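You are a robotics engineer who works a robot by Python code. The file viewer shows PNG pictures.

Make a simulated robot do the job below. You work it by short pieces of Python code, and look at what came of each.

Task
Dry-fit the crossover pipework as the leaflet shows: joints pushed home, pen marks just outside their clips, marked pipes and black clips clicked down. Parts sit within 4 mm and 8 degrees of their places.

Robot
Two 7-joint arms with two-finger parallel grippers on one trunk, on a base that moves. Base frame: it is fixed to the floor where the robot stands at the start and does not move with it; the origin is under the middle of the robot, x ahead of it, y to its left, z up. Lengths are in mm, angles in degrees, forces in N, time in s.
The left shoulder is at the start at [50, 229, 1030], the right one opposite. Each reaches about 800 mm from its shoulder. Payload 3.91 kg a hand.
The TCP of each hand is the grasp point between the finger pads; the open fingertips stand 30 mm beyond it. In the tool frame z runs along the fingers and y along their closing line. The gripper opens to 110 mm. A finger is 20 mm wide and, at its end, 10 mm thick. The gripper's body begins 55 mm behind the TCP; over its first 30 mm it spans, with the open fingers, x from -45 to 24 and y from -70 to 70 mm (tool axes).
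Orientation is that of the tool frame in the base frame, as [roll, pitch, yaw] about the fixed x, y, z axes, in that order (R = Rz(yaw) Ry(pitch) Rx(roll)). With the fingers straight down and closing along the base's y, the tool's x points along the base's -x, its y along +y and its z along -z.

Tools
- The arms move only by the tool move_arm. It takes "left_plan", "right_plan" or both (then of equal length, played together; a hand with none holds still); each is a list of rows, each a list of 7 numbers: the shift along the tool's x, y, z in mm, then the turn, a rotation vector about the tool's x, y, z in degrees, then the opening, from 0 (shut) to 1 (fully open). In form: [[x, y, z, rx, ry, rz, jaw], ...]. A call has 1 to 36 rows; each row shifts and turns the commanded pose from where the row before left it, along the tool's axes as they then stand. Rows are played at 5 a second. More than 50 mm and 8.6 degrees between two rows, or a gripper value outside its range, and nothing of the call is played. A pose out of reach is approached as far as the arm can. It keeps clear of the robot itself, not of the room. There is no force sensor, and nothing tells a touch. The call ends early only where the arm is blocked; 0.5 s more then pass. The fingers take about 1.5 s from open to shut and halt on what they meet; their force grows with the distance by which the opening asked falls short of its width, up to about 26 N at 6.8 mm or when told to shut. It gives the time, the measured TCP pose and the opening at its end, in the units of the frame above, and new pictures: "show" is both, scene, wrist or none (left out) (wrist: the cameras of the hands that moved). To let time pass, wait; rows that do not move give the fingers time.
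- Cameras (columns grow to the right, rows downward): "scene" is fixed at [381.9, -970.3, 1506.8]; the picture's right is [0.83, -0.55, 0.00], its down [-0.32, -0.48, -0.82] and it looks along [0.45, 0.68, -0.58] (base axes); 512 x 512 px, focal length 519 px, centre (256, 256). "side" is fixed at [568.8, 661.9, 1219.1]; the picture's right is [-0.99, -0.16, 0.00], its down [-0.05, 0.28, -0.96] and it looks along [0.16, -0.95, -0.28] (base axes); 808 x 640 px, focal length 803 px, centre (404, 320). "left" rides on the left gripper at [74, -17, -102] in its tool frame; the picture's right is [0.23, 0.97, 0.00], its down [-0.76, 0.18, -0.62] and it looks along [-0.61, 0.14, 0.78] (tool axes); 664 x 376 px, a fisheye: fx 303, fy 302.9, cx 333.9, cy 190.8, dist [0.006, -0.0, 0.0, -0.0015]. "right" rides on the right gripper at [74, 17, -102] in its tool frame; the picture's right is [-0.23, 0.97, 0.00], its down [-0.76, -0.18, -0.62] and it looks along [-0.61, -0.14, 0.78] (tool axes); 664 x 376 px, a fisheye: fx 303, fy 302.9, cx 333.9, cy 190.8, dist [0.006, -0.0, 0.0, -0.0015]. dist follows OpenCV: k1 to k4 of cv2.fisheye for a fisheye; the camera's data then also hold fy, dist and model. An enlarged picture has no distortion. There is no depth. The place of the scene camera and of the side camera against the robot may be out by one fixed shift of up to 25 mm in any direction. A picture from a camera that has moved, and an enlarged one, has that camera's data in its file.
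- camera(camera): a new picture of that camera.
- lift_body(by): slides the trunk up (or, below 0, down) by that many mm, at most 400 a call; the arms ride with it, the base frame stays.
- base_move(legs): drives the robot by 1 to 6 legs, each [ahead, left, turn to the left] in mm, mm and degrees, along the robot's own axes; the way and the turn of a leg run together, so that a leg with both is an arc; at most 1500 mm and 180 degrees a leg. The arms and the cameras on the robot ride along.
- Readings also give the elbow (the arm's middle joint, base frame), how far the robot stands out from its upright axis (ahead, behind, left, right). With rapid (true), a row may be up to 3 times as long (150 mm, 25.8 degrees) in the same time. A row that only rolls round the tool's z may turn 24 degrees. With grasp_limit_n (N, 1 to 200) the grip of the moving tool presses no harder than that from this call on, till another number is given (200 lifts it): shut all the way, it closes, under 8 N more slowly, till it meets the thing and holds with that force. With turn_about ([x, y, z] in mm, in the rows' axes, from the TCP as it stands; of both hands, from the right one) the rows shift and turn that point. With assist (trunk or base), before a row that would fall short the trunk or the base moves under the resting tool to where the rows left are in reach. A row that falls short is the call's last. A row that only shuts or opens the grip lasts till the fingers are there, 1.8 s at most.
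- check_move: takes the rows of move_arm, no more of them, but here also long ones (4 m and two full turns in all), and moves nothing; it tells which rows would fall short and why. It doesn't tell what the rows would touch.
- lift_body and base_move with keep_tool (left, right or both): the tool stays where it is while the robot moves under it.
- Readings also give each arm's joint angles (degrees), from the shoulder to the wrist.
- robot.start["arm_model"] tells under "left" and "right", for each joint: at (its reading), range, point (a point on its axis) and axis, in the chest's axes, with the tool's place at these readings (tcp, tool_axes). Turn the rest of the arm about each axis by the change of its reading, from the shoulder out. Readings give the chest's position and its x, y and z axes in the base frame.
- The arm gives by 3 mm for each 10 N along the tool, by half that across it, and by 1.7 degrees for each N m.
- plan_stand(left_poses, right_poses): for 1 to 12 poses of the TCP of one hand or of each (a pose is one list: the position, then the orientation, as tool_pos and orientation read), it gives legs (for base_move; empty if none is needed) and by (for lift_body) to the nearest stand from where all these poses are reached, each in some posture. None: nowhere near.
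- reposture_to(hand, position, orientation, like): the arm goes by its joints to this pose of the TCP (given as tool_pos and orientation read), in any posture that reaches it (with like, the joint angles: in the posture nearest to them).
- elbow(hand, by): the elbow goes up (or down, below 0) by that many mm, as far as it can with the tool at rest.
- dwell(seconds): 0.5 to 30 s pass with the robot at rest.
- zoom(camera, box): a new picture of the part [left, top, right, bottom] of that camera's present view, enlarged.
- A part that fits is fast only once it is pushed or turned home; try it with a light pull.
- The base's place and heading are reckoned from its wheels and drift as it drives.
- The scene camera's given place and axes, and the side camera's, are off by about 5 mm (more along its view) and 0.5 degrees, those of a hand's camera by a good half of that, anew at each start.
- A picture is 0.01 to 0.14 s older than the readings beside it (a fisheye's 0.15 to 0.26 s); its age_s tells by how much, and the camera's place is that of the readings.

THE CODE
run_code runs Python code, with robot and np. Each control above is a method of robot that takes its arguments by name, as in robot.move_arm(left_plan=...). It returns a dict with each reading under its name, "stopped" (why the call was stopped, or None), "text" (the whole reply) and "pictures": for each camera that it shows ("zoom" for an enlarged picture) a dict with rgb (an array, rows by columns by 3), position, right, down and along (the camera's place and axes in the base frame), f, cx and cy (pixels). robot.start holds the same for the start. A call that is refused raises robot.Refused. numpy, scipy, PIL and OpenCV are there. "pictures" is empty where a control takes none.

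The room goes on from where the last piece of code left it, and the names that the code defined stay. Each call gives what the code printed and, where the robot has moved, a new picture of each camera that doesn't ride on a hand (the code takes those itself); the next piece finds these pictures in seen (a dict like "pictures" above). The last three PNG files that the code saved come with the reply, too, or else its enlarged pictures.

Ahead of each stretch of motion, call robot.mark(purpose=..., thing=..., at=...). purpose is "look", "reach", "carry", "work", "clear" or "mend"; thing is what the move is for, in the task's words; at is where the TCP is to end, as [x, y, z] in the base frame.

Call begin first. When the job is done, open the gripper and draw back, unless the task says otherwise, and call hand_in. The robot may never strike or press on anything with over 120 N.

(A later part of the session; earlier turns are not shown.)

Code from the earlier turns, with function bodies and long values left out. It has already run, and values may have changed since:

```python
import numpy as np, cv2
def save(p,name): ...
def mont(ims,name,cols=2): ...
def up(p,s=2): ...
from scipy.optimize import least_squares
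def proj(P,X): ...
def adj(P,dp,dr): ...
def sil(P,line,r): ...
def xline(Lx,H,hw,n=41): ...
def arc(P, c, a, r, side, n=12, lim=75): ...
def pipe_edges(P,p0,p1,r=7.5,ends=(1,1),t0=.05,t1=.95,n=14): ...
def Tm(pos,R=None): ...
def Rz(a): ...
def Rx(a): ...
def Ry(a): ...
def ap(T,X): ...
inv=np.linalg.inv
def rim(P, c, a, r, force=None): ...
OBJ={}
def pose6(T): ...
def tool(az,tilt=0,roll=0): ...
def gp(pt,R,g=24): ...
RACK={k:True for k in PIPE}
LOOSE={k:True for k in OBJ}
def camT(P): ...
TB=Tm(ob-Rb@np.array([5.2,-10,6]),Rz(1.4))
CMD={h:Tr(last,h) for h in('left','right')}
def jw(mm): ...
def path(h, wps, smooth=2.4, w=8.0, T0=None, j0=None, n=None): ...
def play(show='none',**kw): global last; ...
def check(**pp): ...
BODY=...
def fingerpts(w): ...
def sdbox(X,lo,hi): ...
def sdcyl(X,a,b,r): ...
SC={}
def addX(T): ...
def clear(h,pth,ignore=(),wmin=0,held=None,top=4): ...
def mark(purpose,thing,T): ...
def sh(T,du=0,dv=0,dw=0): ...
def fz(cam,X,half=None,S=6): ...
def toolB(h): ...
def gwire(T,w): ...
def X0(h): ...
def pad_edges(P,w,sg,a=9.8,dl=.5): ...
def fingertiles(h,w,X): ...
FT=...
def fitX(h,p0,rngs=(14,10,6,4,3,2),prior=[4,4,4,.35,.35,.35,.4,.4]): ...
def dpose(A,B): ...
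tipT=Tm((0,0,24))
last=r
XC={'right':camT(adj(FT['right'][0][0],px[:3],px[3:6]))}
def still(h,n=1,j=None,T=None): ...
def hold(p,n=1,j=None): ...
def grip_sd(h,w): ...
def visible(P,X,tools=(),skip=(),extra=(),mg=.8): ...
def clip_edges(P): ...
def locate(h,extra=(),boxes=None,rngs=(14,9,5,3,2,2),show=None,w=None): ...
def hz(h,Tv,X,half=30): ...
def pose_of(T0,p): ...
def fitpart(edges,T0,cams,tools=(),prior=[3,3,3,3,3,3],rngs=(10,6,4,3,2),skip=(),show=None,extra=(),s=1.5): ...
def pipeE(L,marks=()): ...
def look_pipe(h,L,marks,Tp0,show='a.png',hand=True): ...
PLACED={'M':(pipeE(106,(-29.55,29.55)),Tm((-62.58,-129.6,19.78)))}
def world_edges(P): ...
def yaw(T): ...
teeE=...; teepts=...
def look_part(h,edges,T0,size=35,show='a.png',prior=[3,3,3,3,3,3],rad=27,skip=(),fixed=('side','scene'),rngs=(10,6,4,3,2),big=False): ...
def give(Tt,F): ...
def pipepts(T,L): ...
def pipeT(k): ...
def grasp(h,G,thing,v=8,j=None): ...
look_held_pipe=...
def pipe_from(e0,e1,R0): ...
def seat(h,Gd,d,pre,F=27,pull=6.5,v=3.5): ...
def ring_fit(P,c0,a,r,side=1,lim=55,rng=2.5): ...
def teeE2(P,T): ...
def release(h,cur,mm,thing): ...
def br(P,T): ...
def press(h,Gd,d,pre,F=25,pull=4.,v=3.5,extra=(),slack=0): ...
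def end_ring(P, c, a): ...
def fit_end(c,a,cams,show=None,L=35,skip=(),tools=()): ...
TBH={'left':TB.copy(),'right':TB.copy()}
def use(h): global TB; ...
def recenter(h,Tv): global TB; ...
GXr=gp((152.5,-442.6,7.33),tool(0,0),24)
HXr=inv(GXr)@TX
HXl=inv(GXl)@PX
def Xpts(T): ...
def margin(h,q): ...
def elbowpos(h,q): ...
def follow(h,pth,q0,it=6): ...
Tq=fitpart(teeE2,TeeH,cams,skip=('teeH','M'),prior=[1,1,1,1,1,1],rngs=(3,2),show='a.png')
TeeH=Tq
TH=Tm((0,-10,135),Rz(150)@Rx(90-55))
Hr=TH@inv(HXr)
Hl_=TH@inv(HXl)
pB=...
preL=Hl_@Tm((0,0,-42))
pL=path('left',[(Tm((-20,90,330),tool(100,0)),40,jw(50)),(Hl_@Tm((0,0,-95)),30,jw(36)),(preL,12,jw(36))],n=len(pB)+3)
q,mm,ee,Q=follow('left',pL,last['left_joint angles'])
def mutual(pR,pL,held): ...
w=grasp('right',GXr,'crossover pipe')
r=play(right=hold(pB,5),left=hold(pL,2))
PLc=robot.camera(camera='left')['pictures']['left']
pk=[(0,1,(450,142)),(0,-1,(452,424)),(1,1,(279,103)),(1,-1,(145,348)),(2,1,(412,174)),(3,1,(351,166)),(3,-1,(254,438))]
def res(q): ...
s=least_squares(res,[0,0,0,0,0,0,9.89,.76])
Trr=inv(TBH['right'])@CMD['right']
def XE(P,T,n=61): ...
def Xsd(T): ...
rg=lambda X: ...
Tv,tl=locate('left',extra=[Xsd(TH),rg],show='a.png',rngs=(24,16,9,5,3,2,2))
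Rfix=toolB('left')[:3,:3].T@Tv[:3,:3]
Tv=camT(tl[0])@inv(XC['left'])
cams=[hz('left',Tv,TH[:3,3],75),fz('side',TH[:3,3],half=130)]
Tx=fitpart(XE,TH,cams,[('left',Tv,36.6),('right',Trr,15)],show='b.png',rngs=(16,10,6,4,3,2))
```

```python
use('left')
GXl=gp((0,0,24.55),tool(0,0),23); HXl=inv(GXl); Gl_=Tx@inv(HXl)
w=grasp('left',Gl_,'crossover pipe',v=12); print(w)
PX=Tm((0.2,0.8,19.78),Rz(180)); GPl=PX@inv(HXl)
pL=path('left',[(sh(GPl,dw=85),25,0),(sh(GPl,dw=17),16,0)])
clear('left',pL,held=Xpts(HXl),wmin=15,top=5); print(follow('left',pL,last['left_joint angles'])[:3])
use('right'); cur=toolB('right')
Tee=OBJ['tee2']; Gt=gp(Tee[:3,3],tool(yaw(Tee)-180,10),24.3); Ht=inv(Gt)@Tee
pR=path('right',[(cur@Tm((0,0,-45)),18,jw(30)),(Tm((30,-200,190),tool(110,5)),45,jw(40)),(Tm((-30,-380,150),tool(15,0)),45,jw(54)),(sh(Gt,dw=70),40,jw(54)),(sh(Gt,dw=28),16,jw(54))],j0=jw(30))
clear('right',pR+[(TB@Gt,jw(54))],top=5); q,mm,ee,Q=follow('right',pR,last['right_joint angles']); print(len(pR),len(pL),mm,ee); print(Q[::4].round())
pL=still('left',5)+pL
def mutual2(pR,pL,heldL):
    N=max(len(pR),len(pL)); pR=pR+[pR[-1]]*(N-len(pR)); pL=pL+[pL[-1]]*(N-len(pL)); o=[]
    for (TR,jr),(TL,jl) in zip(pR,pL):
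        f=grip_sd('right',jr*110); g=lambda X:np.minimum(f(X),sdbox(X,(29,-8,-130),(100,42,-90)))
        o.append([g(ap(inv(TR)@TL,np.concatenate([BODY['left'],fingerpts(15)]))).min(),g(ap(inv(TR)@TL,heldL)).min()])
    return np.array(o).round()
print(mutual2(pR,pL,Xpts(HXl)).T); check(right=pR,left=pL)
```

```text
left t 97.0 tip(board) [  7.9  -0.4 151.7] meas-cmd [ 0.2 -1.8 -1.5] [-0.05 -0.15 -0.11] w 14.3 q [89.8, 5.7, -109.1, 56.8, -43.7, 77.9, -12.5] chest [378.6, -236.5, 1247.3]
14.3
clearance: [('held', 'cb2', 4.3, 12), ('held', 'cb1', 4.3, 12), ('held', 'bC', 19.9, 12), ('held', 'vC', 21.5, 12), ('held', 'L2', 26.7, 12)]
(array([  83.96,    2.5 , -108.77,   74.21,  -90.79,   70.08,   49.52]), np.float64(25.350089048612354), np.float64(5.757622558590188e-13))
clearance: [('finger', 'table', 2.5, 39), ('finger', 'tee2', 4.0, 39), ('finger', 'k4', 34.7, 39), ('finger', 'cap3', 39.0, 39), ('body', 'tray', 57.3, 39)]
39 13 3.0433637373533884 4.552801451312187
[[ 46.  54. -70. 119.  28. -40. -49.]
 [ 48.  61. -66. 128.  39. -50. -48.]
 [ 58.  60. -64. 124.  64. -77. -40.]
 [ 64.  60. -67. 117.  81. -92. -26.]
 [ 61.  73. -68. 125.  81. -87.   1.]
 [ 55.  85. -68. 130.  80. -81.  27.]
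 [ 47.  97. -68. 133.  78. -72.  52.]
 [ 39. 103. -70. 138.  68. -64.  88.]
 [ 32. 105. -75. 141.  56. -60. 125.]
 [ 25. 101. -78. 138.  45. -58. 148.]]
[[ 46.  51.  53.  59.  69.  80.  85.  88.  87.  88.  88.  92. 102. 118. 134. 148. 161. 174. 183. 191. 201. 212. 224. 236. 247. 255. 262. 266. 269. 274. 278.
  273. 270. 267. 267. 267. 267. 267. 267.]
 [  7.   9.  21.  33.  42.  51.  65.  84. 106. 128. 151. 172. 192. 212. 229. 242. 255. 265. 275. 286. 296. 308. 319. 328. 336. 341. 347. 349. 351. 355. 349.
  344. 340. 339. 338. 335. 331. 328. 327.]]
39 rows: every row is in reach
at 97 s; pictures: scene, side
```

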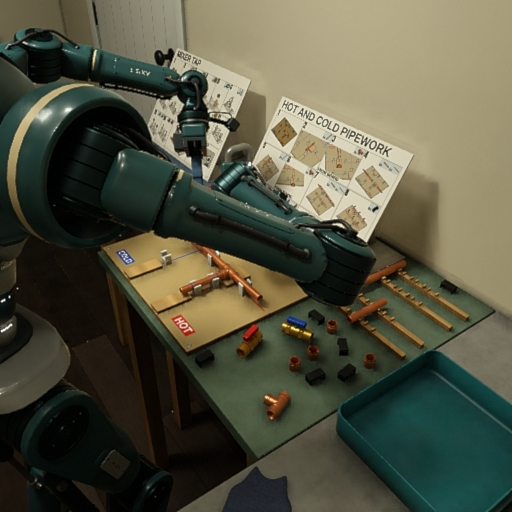

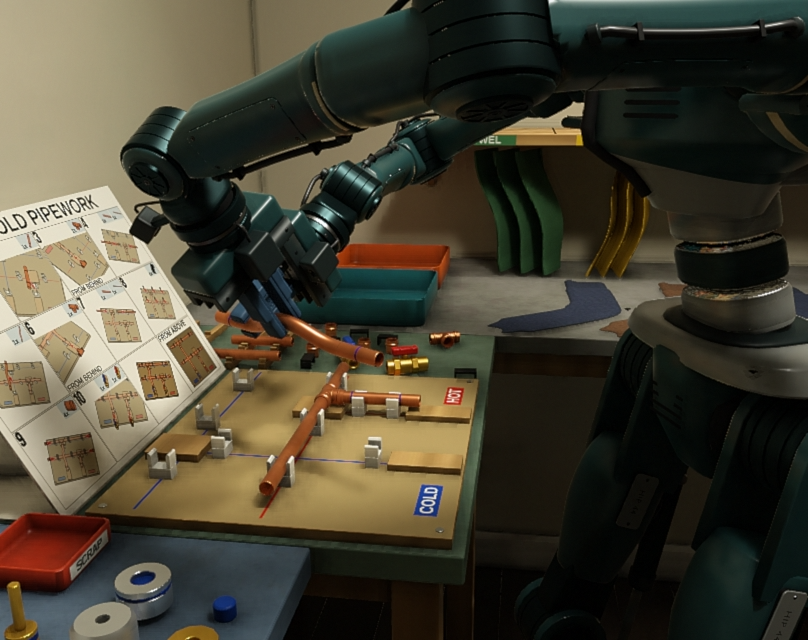

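```python
use('right')
Gt=gp(Tee[:3,3],tool(yaw(Tee)-180,-2),24); Ht=inv(Gt)@Tee
pR=path('right',[(cur@Tm((0,0,-45)),18,jw(30)),(Tm((30,-200,170),tool(100,5)),45,jw(40)),(Tm((-20,-400,130),tool(5,0)),45,jw(54)),(sh(Gt,dw=45),40,jw(54))],j0=jw(30),w=8.4)
clear('right',pR+[(TB@Gt,jw(54))],top=5); q,mm,ee,Q=follow('right',pR,last['right_joint angles']); print(len(pR),len(pL),mm,ee); print(Q[::4].round())
print(mutual2(pR,pL,Xpts(HXl)).T.min(1))
if len(pR)<=36 and ee<1:
    release('right',cur,30,'crossover pipe')
    use('left'); mark('carry','crossover pipe',GPl)
    r=play(right=pR,left=pL)
    T0=toolB('left')@HXl
    Tv,tl=locate('left',extra=[Xsd(T0)]); recenter('left',Tv); T0=Tv@HXl
    cams=[hz('left',Tv,ap(T0,(-45,0,10)),55),hz('left',Tv,ap(T0,(60,0,10)),55),fz('side',ap(T0,(-60,0,10))),fz('side',ap(T0,(60,0,10)))]
    Tx=fitpart(XE,T0,cams,[('left',Tv,14.3)],show='a.png',rngs=(16,10,6,4,3,2)); print(dpose(Tx,sh(PX,dw=17)))
```

```text
clearance: [('finger', 'table', 3.5, 34), ('finger', 'tee2', 4.0, 34), ('finger', 'k4', 33.0, 34), ('body', 'tray', 38.0, 34), ('finger', 'cap3', 40.1, 34)]
34 18 10.353361989804881 1.0726993945909094e-12
[[ 46.  54. -70. 119.  28. -40. -49.]
 [ 47.  61. -66. 128.  37. -50. -46.]
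 [ 54.  59. -63. 125.  60. -76. -33.]
 [ 60.  60. -65. 117.  77. -90. -18.]
 [ 55.  74. -66. 124.  77. -84.  10.]
 [ 48.  87. -65. 128.  78. -76.  35.]
 [ 40.  99. -67. 129.  78. -65.  61.]
 [ 32. 104. -72. 132.  72. -53.  95.]
 [ 28. 107. -80. 134.  64. -42. 128.]]
[46.  7.]
right t 97.7 tip(board) [ 63.2 -47.  135.5] meas-cmd [-0.4 -0.3  0.5] [-0.22  0.01 -0.3 ] w 30.5 q [47.1, 53.1, -70.8, 118.0, 28.2, -39.7, -49.1] chest [378.6, -236.5, 1247.3]
left t 104.8 tip(board) [-0.5  0.8 59.7] meas-cmd [-0.7  0.  -0.7] [-0.2   0.09  0.1 ] w 14.2 q [97.2, -4.8, -129.0, 74.1, -68.7, 54.9, 46.2] chest [377.4, -235.7, 1246.5]
right t 104.8 tip(board) [-111.7 -447.6   43.8] meas-cmd [0.2 0.5 0.8] [ 0.09  0.04 -0.22] w 53.5 q [39.2, 107.4, -89.9, 133.8, 63.7, -44.7, 127.9] chest [377.4, -235.7, 1246.5]
cam fit [ 0.75 -0.25 -0.45 -0.01  0.24  0.17] med 0.25 n 432 sd [0.12 0.05 0.05 0.01 0.03 0.01]
visual - commanded (array([ 0.28, -0.49, -0.14]), array([-0.01,  0.24,  0.17]))
shift [ 0.28 -0.49 -0.14]
fit [-0.19 -0.2  -0.16  0.08 -0.18  0.17] med 0.28 n [49, 16, 74, 77]
(array([ 0.  , -0.7 , -0.29]), array([0.06, 0.06, 0.34]))
at 105 s; pictures: scene, side, a.png
```

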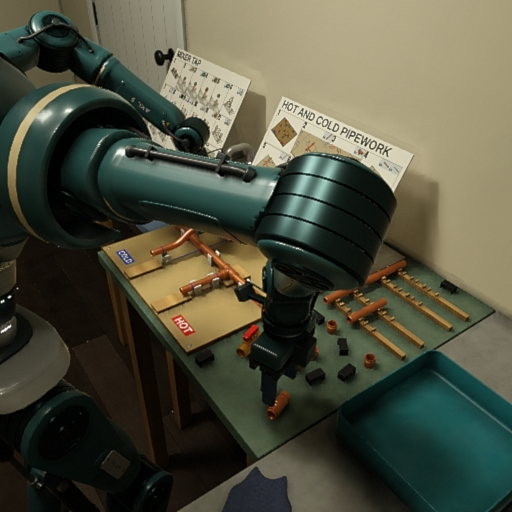

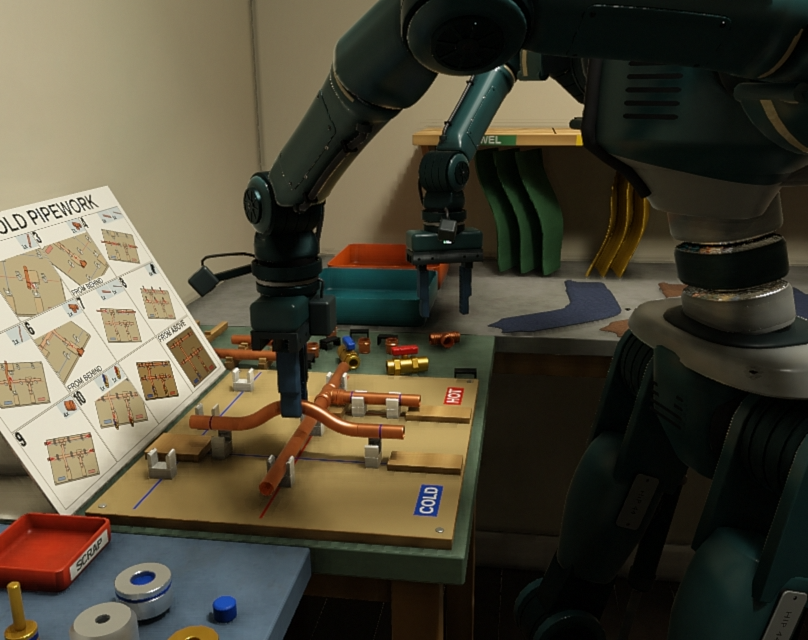

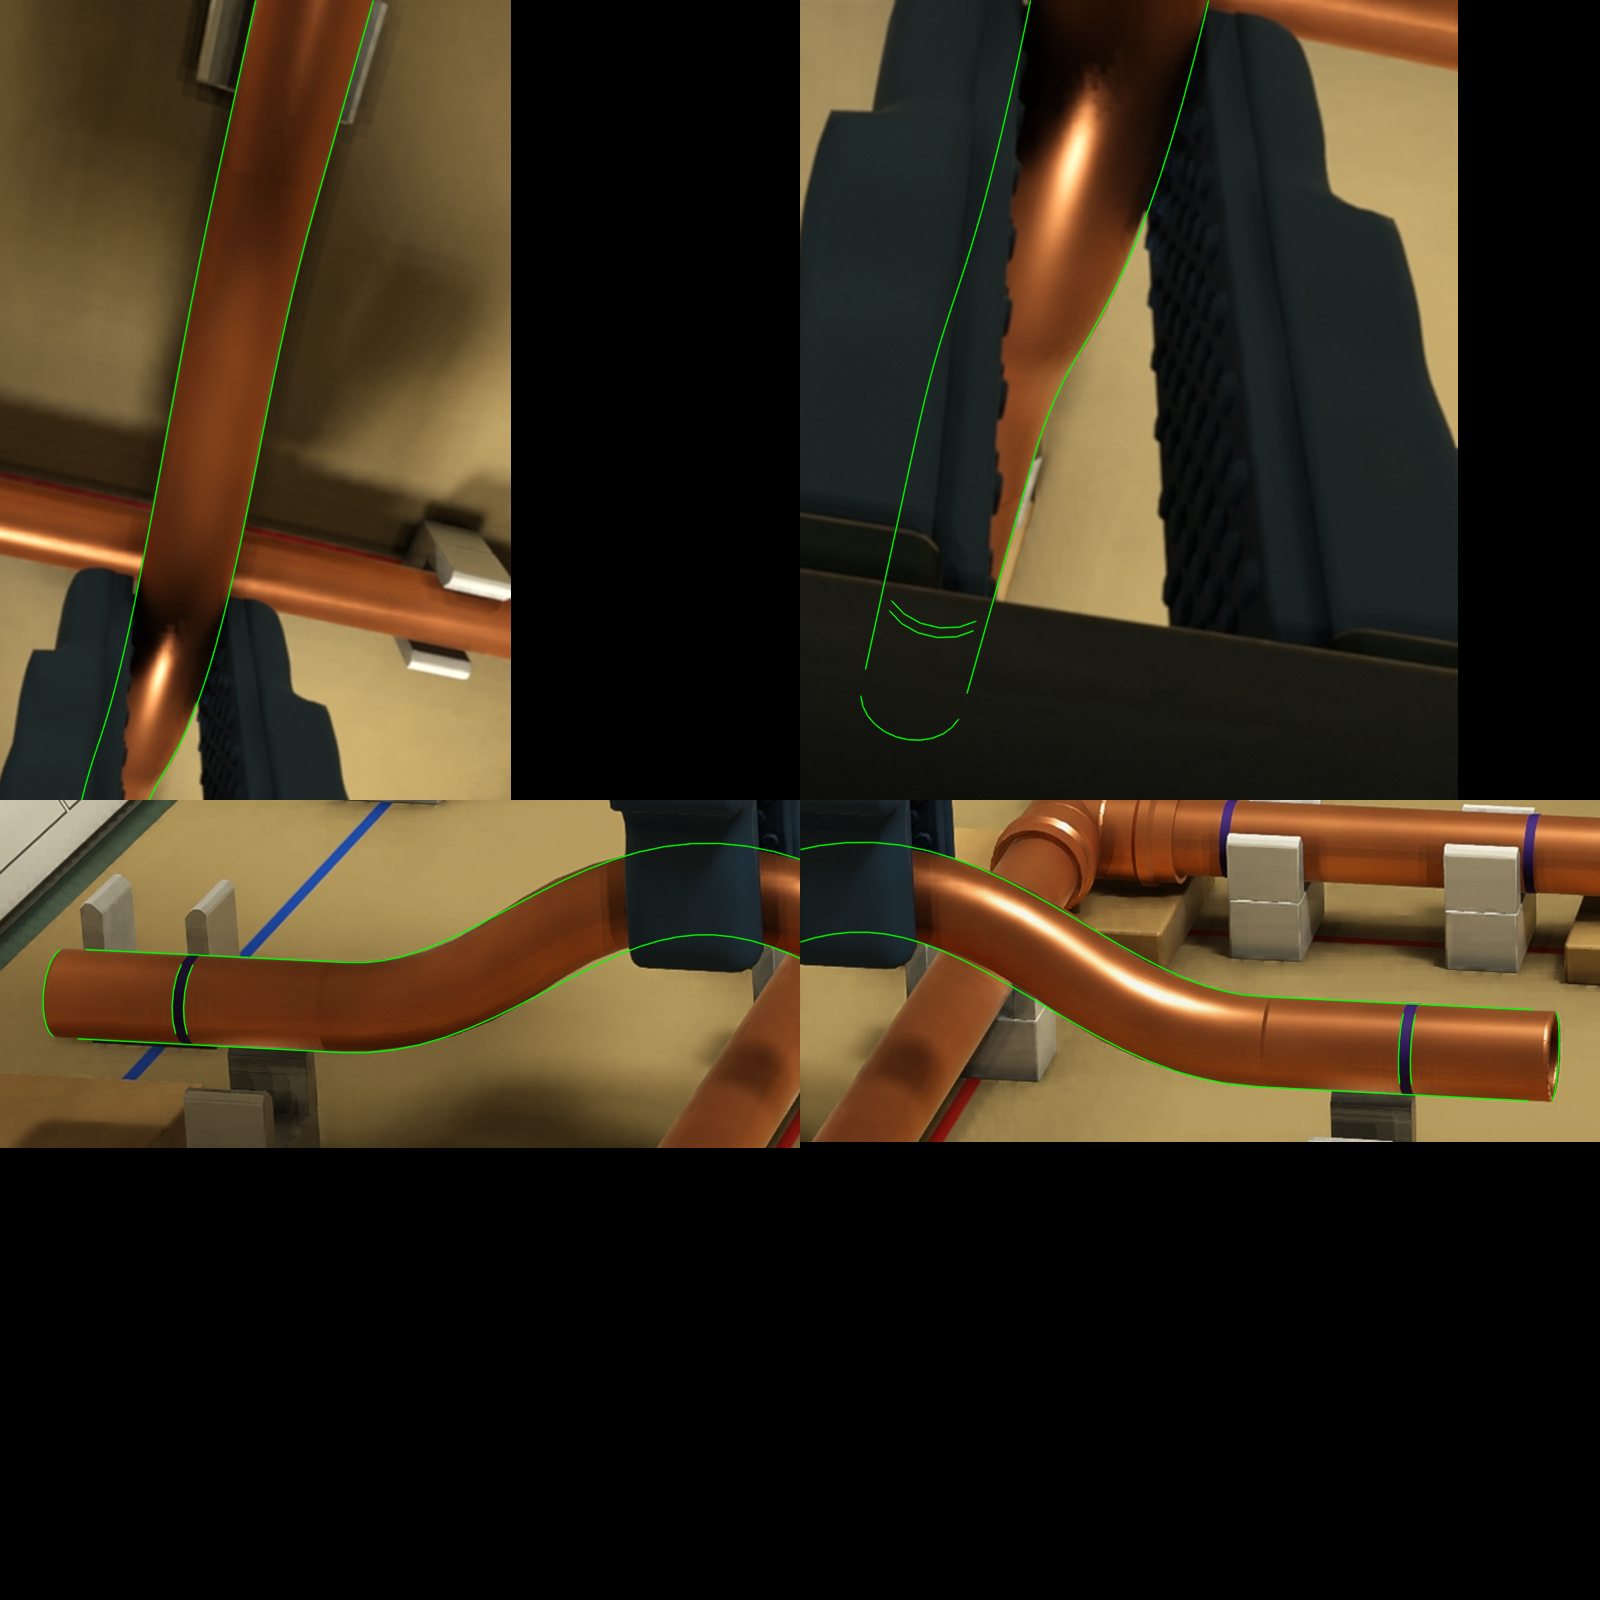

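```python
use('left'); HXl=inv(toolB('left'))@Tx; GPl=PX@inv(HXl)
mark('work','crossover pipe',GPl)
out=press('left',GPl,(0,0,-1),[(sh(GPl,dw=9),5)],F=20,pull=4.5,v=3,extra=[Xsd(PX)])
Tv=out[1] if out else locate('left',extra=[Xsd(PX)],rngs=(36,24,14,8,4,3,2))[0]
cams=[hz('left',Tv,ap(PX,(-45,0,10)),55),fz('side',ap(PX,(-60,0,10))),fz('side',ap(PX,(60,0,10))),fz('scene',ap(PX,(60,0,10)))]
Tx=fitpart(XE,PX,cams,[('left',Tv,14.3)],show='a.png',rngs=(10,6,4,3,2)); print(dpose(Tx,PX))
```

```text
left t 107.1 tip(board) [ 0.6  1.7 42.8] meas-cmd [0.1 0.6 5.3] [ 0.27 -0.14  0.14] w 14.2 q [93.3, -4.1, -126.9, 72.6, -73.6, 56.0, 47.0] chest [376.6, -236.5, 1245.6]
cam fit [-0.02 -0.65  6.21  0.35  0.03  0.23] med 0.25 n 404 sd [0.13 0.05 0.04 0.01 0.04 0.01]
visual - commanded (array([-0.01, -0.17,  6.13]), array([0.35, 0.03, 0.23]))
pushed: hand is -0.13 past the expected home, aim 6.00
left t 109.1 tip(board) [ 0.6  1.7 42.9] meas-cmd [ 0.1  0.6 -2.1] [ 0.26 -0.04  0.14] w 14.2 q [93.6, -4.0, -126.9, 73.0, -73.7, 56.0, 47.3] chest [378.6, -236.7, 1244.2]
cam fit [-0.05 -0.6  -1.23  0.33  0.01  0.23] med 0.25 n 415 sd [0.13 0.05 0.04 0.01 0.04 0.01]
visual - commanded (array([-0.  , -0.18, -1.32]), array([0.33, 0.01, 0.23]))
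pulled: hand came back 0.03 of 1.35 asked
fit [-0.09 -0.02  0.09  0.31 -0.02  0.01] med 0.27 n [45, 69, 75, 83]
(array([-0.09, -0.02,  0.09]), array([ 0.31, -0.02,  0.01]))
at 109 s; pictures: scene, side, a.png
```

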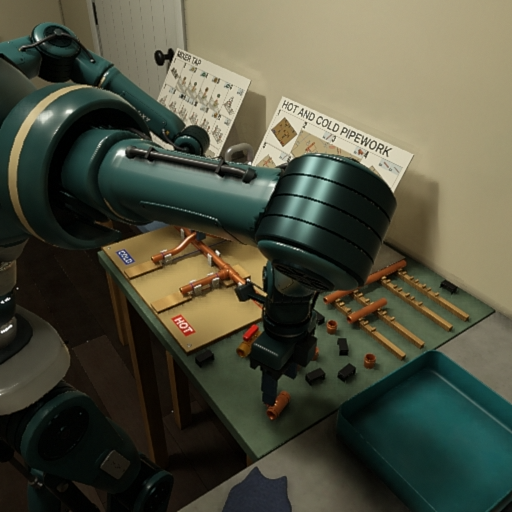

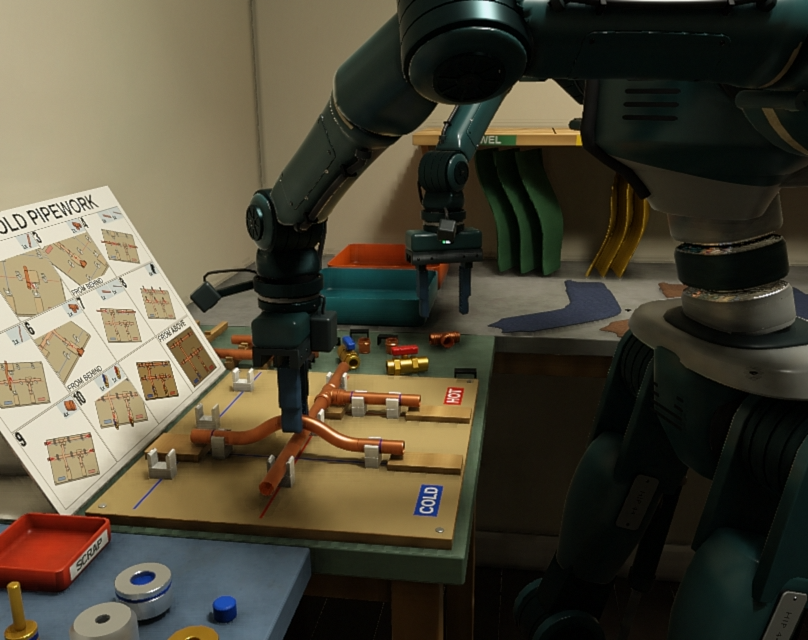

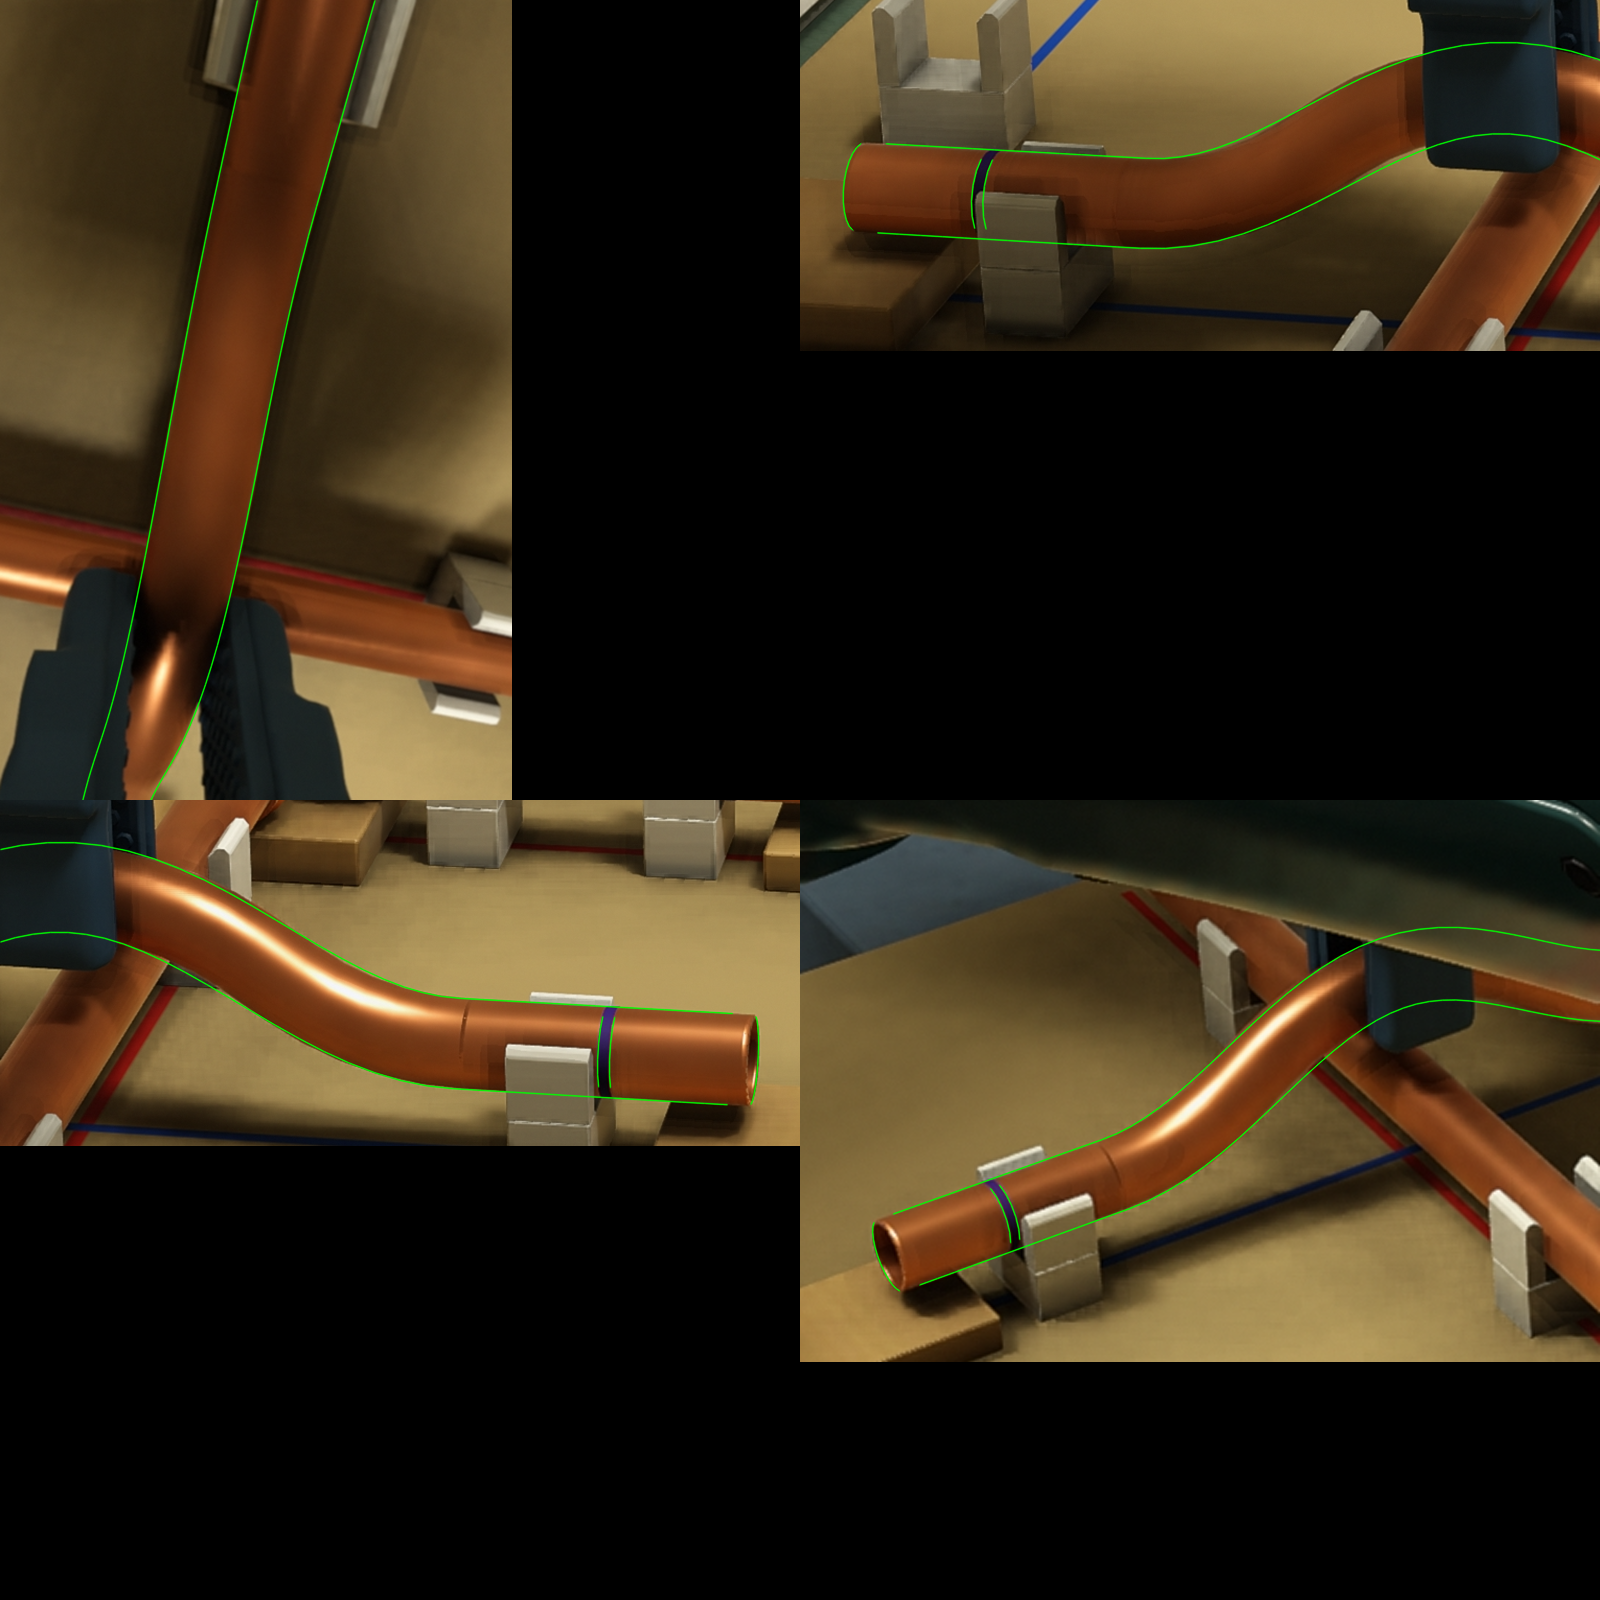

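```python
use('left'); PX=Tx; addX(PX); PLACED['X']=(XE,PX)
cur=out[0]; release('left',cur,30,'crossover pipe')
pL=path('left',[(sh(cur,dw=50),20,jw(30)),(Tm((-90,170,370),cur[:3,:3]),45,jw(30))]); print(follow('left',pL,last['left_joint angles'])[:3]); clear('left',pL)
use('right'); Tv,tl=locate('right'); recenter('right',Tv)
pR=hold(path('right',[(Gt,10,jw(54))],smooth=1.5),1); pR=pR+[(pR[-1][0],0.)]*(len(pL)-len(pR))
mark('reach','tee',Gt); r=play(right=pR,left=pL)
PT=Tm((125.0,0.8,19.82),Rz(180)); Gp=PT@inv(Ht)
pth2=path('right',[(sh(Gt,dw=35),16,0),(Tm((-30,-280,115),Rz(45)@Gt[:3,:3]),45,0),(sh(Gp,du=12,dv=-25,dw=55),45,0),(sh(Gp,du=20,dw=25),20,0),(sh(Gp,du=20,dw=3),10,0)])
del SC['tee2']; LOOSE['tee2']=False
clear('right',pth2,held=teepts(Ht),wmin=46,top=6); q,mm,ee,Q=follow('right',pth2,last['right_joint angles']); print(Q[::4].round(),mm,ee); check(right=pth2)
```

```text
left t 110.7 tip(board) [ 0.4  1.7 43.2] meas-cmd [-0.1  0.6 -0.4] [ 0.16 -0.04  0.14] w 30.1 q [93.5, -4.0, -126.9, 72.9, -73.7, 56.1, 47.2] chest [378.6, -236.7, 1245.0]
(array([115.43,  37.76, -96.64,  98.71, -68.82,  95.86,  37.22]), np.float64(19.14353189306668), np.float64(3.893148039597356e-13))
clearance: [('finger', 'X', 7.1, 0), ('finger', 'L2', 15.0, 0), ('finger', 'hL', 28.8, 0), ('finger', 'hM', 36.4, 0)]
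cam fit [-0.38  0.67 -0.08 -0.01 -0.29  0.11] med 0.25 n 492 sd [0.1  0.15 0.1  0.04 0.03 0.01]
visual - commanded (array([ 0.4 ,  0.68, -0.02]), array([-0.01, -0.29,  0.11]))
shift [ 0.4   0.68 -0.02]
left t 113.6 tip(board) [-91.6 169.4 345. ] meas-cmd [-1.2 -0.5 -0.8] [ 0.17 -0.14  0.14] w 30.1 q [130.4, 34.1, -116.8, 99.0, -58.1, 83.9, 31.8] chest [378.7, -235.9, 1246.3]
right t 113.6 tip(board) [-110.9 -448.    -2.2] meas-cmd [1.6 1.4 0.2] [ 0.13 -0.05 -0.12] w 45.9 q [36.9, 100.2, -93.9, 127.8, 56.3, -40.8, 133.2] chest [378.7, -235.9, 1246.3]
clearance: [('held', 'table', 3.6, 0), ('held', 'bC', 3.6, 21), ('held', 'X', 6.2, 21), ('finger', 'table', 7.0, 0), ('finger', 'bC', 7.1, 21), ('held', 'board', 13.0, 21)]
[[ 35. 101. -92. 128.  57. -41. 133.]
 [ 34. 100. -78. 134.  65. -53. 123.]
 [ 43.  74. -63. 129.  71. -82. 102.]
 [ 58.  43. -69.  99.  69. -92.  86.]
 [ 69.  14. -74.  53.  69. -87.  61.]
 [ 67.   5. -74.  37.  67. -81.  54.]] 9.761486953494796 1.7841465858728068e-12
22 rows: every row is in reach
at 114 s; pictures: scene, side, 350_zoom.png, 351_zoom.png, 352_zoom.png
```

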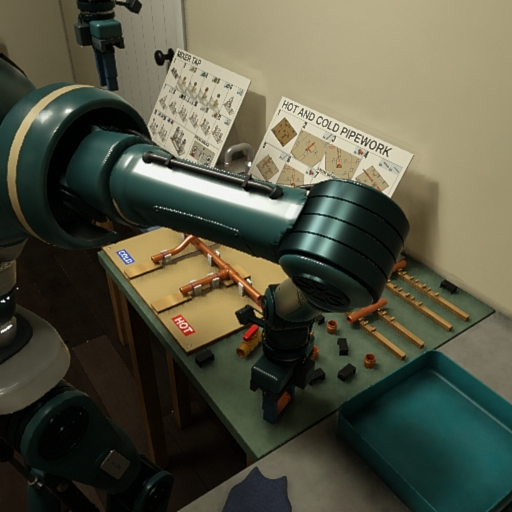

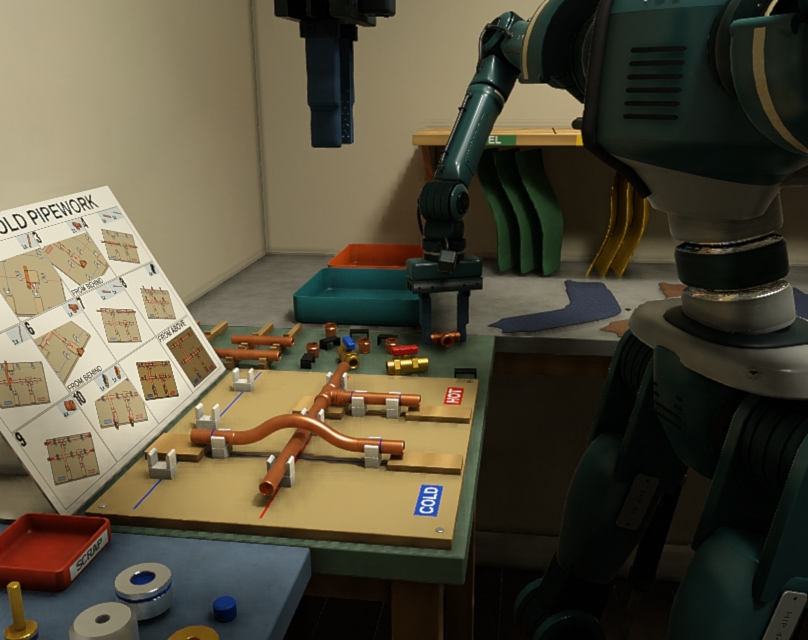

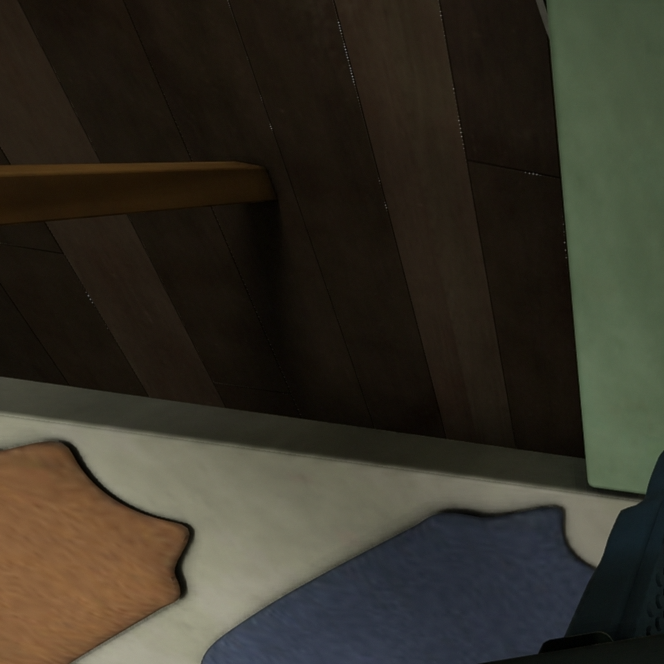

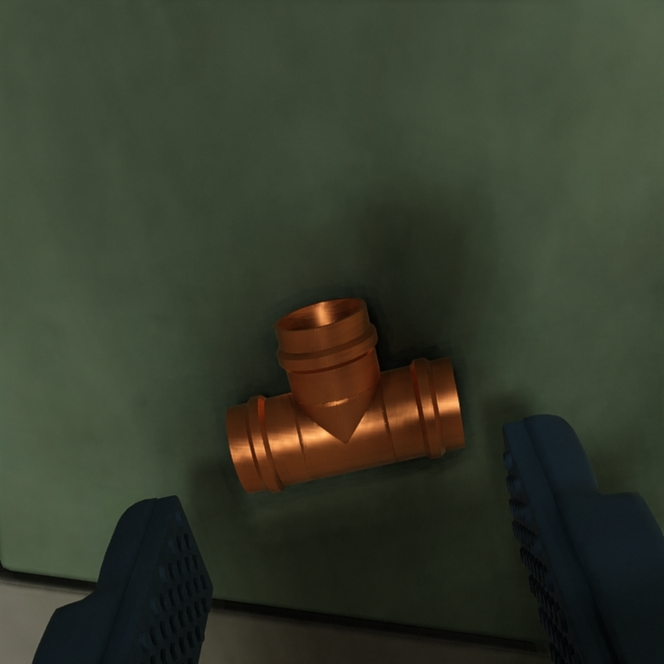

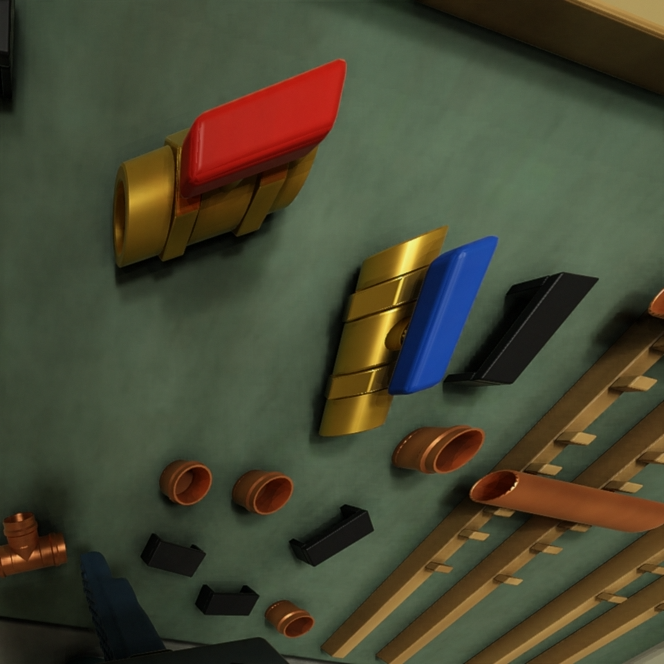

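```python
import inspect
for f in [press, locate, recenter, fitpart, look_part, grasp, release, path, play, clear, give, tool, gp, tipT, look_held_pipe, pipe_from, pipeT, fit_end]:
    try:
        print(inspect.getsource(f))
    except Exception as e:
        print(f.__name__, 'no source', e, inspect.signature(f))
print(len(pth2), pose6(Gp), pose6(PT), pose6(Ht))
print(pose6(toolB('right')))
```

```text
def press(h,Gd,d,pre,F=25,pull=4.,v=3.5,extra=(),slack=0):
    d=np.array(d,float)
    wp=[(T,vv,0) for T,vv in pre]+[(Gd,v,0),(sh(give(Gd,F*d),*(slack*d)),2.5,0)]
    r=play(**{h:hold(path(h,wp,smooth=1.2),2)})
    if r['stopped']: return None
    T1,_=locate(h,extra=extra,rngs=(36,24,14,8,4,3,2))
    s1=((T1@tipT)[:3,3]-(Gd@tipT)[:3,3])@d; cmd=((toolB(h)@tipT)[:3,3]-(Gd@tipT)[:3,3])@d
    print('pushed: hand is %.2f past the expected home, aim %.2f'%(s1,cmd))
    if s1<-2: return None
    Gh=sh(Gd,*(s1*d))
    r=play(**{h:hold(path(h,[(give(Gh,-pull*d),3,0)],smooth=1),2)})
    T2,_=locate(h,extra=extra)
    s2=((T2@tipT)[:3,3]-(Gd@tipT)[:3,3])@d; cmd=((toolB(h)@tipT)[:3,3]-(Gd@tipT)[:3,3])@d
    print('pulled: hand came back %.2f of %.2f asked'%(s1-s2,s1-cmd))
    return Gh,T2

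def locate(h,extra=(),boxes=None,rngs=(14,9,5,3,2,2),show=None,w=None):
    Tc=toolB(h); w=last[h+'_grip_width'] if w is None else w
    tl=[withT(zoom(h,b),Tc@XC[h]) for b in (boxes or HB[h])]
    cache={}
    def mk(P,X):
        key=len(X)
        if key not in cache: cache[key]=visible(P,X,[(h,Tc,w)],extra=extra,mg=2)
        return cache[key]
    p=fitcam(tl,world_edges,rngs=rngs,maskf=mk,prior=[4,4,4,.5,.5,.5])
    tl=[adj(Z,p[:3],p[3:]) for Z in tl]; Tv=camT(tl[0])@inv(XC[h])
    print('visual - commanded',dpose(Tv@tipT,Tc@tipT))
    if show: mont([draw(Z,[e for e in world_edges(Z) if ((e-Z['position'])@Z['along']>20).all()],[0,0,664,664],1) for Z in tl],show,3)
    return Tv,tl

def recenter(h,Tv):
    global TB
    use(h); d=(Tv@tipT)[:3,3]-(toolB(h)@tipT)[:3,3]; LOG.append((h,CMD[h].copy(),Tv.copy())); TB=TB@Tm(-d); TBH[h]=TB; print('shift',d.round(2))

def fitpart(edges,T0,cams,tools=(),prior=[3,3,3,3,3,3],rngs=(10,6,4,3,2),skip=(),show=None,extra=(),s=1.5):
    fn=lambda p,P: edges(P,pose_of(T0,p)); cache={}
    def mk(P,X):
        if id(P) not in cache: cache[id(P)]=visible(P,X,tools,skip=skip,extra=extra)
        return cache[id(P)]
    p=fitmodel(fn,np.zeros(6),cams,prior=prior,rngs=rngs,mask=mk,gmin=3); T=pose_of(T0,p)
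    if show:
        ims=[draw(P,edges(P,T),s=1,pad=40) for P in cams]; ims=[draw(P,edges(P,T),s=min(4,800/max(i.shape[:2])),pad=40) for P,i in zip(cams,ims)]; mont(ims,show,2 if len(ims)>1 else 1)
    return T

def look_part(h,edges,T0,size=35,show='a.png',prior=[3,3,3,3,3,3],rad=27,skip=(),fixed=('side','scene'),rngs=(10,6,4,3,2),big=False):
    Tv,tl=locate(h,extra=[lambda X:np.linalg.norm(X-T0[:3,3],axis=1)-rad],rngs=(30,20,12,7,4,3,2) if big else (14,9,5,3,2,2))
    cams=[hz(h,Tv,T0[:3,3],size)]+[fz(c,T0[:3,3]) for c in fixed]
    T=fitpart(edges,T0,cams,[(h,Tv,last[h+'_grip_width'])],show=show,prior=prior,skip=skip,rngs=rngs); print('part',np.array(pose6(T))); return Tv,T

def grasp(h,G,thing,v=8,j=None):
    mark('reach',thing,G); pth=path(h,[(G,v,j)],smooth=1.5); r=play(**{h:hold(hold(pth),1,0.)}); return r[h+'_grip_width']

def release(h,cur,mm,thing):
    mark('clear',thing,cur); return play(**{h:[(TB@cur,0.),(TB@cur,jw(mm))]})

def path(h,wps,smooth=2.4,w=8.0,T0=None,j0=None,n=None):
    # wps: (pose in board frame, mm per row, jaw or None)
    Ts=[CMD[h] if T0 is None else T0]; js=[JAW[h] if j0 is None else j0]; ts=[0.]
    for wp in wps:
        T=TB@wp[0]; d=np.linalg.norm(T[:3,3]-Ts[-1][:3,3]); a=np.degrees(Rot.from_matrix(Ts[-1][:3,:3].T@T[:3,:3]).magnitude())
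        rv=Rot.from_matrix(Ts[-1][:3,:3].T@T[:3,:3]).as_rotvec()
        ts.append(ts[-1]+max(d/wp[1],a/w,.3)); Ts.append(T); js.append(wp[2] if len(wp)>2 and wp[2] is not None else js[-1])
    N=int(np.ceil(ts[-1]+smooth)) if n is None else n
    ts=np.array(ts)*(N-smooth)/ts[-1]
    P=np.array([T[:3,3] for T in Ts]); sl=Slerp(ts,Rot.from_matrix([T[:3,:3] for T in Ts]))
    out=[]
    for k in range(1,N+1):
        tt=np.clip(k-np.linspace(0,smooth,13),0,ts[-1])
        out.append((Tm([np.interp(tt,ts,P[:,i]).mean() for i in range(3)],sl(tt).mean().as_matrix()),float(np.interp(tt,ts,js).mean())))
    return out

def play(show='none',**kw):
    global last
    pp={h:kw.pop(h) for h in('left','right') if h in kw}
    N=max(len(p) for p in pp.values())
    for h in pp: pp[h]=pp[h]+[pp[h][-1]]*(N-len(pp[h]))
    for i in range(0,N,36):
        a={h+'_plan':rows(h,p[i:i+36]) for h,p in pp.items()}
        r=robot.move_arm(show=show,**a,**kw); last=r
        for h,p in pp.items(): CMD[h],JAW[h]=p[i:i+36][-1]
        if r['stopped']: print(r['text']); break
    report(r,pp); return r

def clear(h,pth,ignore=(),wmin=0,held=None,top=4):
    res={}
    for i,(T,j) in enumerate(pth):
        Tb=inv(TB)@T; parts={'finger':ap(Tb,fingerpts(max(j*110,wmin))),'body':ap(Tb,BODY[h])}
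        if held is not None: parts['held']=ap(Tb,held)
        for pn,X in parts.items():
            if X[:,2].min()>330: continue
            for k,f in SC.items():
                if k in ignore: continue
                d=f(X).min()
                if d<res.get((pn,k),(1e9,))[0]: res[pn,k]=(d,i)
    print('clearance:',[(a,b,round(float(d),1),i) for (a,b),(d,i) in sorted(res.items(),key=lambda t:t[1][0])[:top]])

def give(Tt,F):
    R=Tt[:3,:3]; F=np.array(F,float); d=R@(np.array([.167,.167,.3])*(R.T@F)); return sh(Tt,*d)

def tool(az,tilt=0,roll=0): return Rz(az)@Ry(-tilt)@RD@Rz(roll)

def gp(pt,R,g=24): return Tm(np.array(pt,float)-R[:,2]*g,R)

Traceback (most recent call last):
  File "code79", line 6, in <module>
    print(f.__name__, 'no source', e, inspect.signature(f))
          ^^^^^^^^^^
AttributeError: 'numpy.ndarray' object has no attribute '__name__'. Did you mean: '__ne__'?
at 114 s; pictures: none, as the robot has not moved
```

```python
print(len(pth2), pose6(Gp), pose6(PT), pose6(Ht))
print(pose6(toolB('right')), tipT)
print(list(SC.keys()))
```

```text
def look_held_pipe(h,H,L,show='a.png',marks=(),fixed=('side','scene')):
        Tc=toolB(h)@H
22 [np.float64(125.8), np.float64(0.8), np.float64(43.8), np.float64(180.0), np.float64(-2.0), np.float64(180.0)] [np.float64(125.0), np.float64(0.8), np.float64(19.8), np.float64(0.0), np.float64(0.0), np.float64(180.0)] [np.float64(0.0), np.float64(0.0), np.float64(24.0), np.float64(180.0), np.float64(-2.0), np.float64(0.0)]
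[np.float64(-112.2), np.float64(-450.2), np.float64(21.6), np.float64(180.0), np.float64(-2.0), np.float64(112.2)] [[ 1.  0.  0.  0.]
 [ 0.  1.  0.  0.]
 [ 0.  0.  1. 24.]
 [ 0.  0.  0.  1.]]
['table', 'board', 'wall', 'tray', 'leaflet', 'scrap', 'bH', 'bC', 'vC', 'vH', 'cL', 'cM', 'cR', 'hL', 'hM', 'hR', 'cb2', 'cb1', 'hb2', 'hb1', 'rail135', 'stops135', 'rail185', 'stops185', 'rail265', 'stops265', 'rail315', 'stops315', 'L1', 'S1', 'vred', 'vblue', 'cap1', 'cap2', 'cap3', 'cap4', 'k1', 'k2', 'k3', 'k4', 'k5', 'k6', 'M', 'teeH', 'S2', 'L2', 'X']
at 114 s; pictures: none, as the robot has not moved
```

```python
use('right'); mark('carry','tee',Gp); r=play(right=hold(pth2,2))
Tv,T=look_part('right',teeE2,toolB('right')@Ht,size=40,show='a.png',big=True)
print(pose6(inv(Tv)@T))
```

```text
right t 118.5 tip(board) [146.2   0.5  22.4] meas-cmd [ 1.2 -0.2 -0.4] [-0.1  0.1 -0.3] w 45.9 q [68.0, 4.0, -76.0, 34.5, 69.1, -80.0, 53.4] chest [378.7, -235.8, 1246.4]
cam fit [ 1.93  1.06 -0.06  0.07  0.15 -0.17] med 0.25 n 187 sd [0.1  0.06 0.07 0.03 0.04 0.01]
visual - commanded (array([ 1.54,  1.03, -0.26]), array([ 0.07,  0.15, -0.17]))
fit [ 1.08  0.95 -1.44 -0.08 -2.16 -0.21] med 0.28 n [131, 104, 111]
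part [146.1   1.8  21.4   0.1   2.2 179.8]
[np.float64(0.4), np.float64(-0.1), np.float64(25.2), np.float64(-179.9), np.float64(-4.3), np.float64(0.0)]
at 119 s; pictures: scene, side, a.png
```

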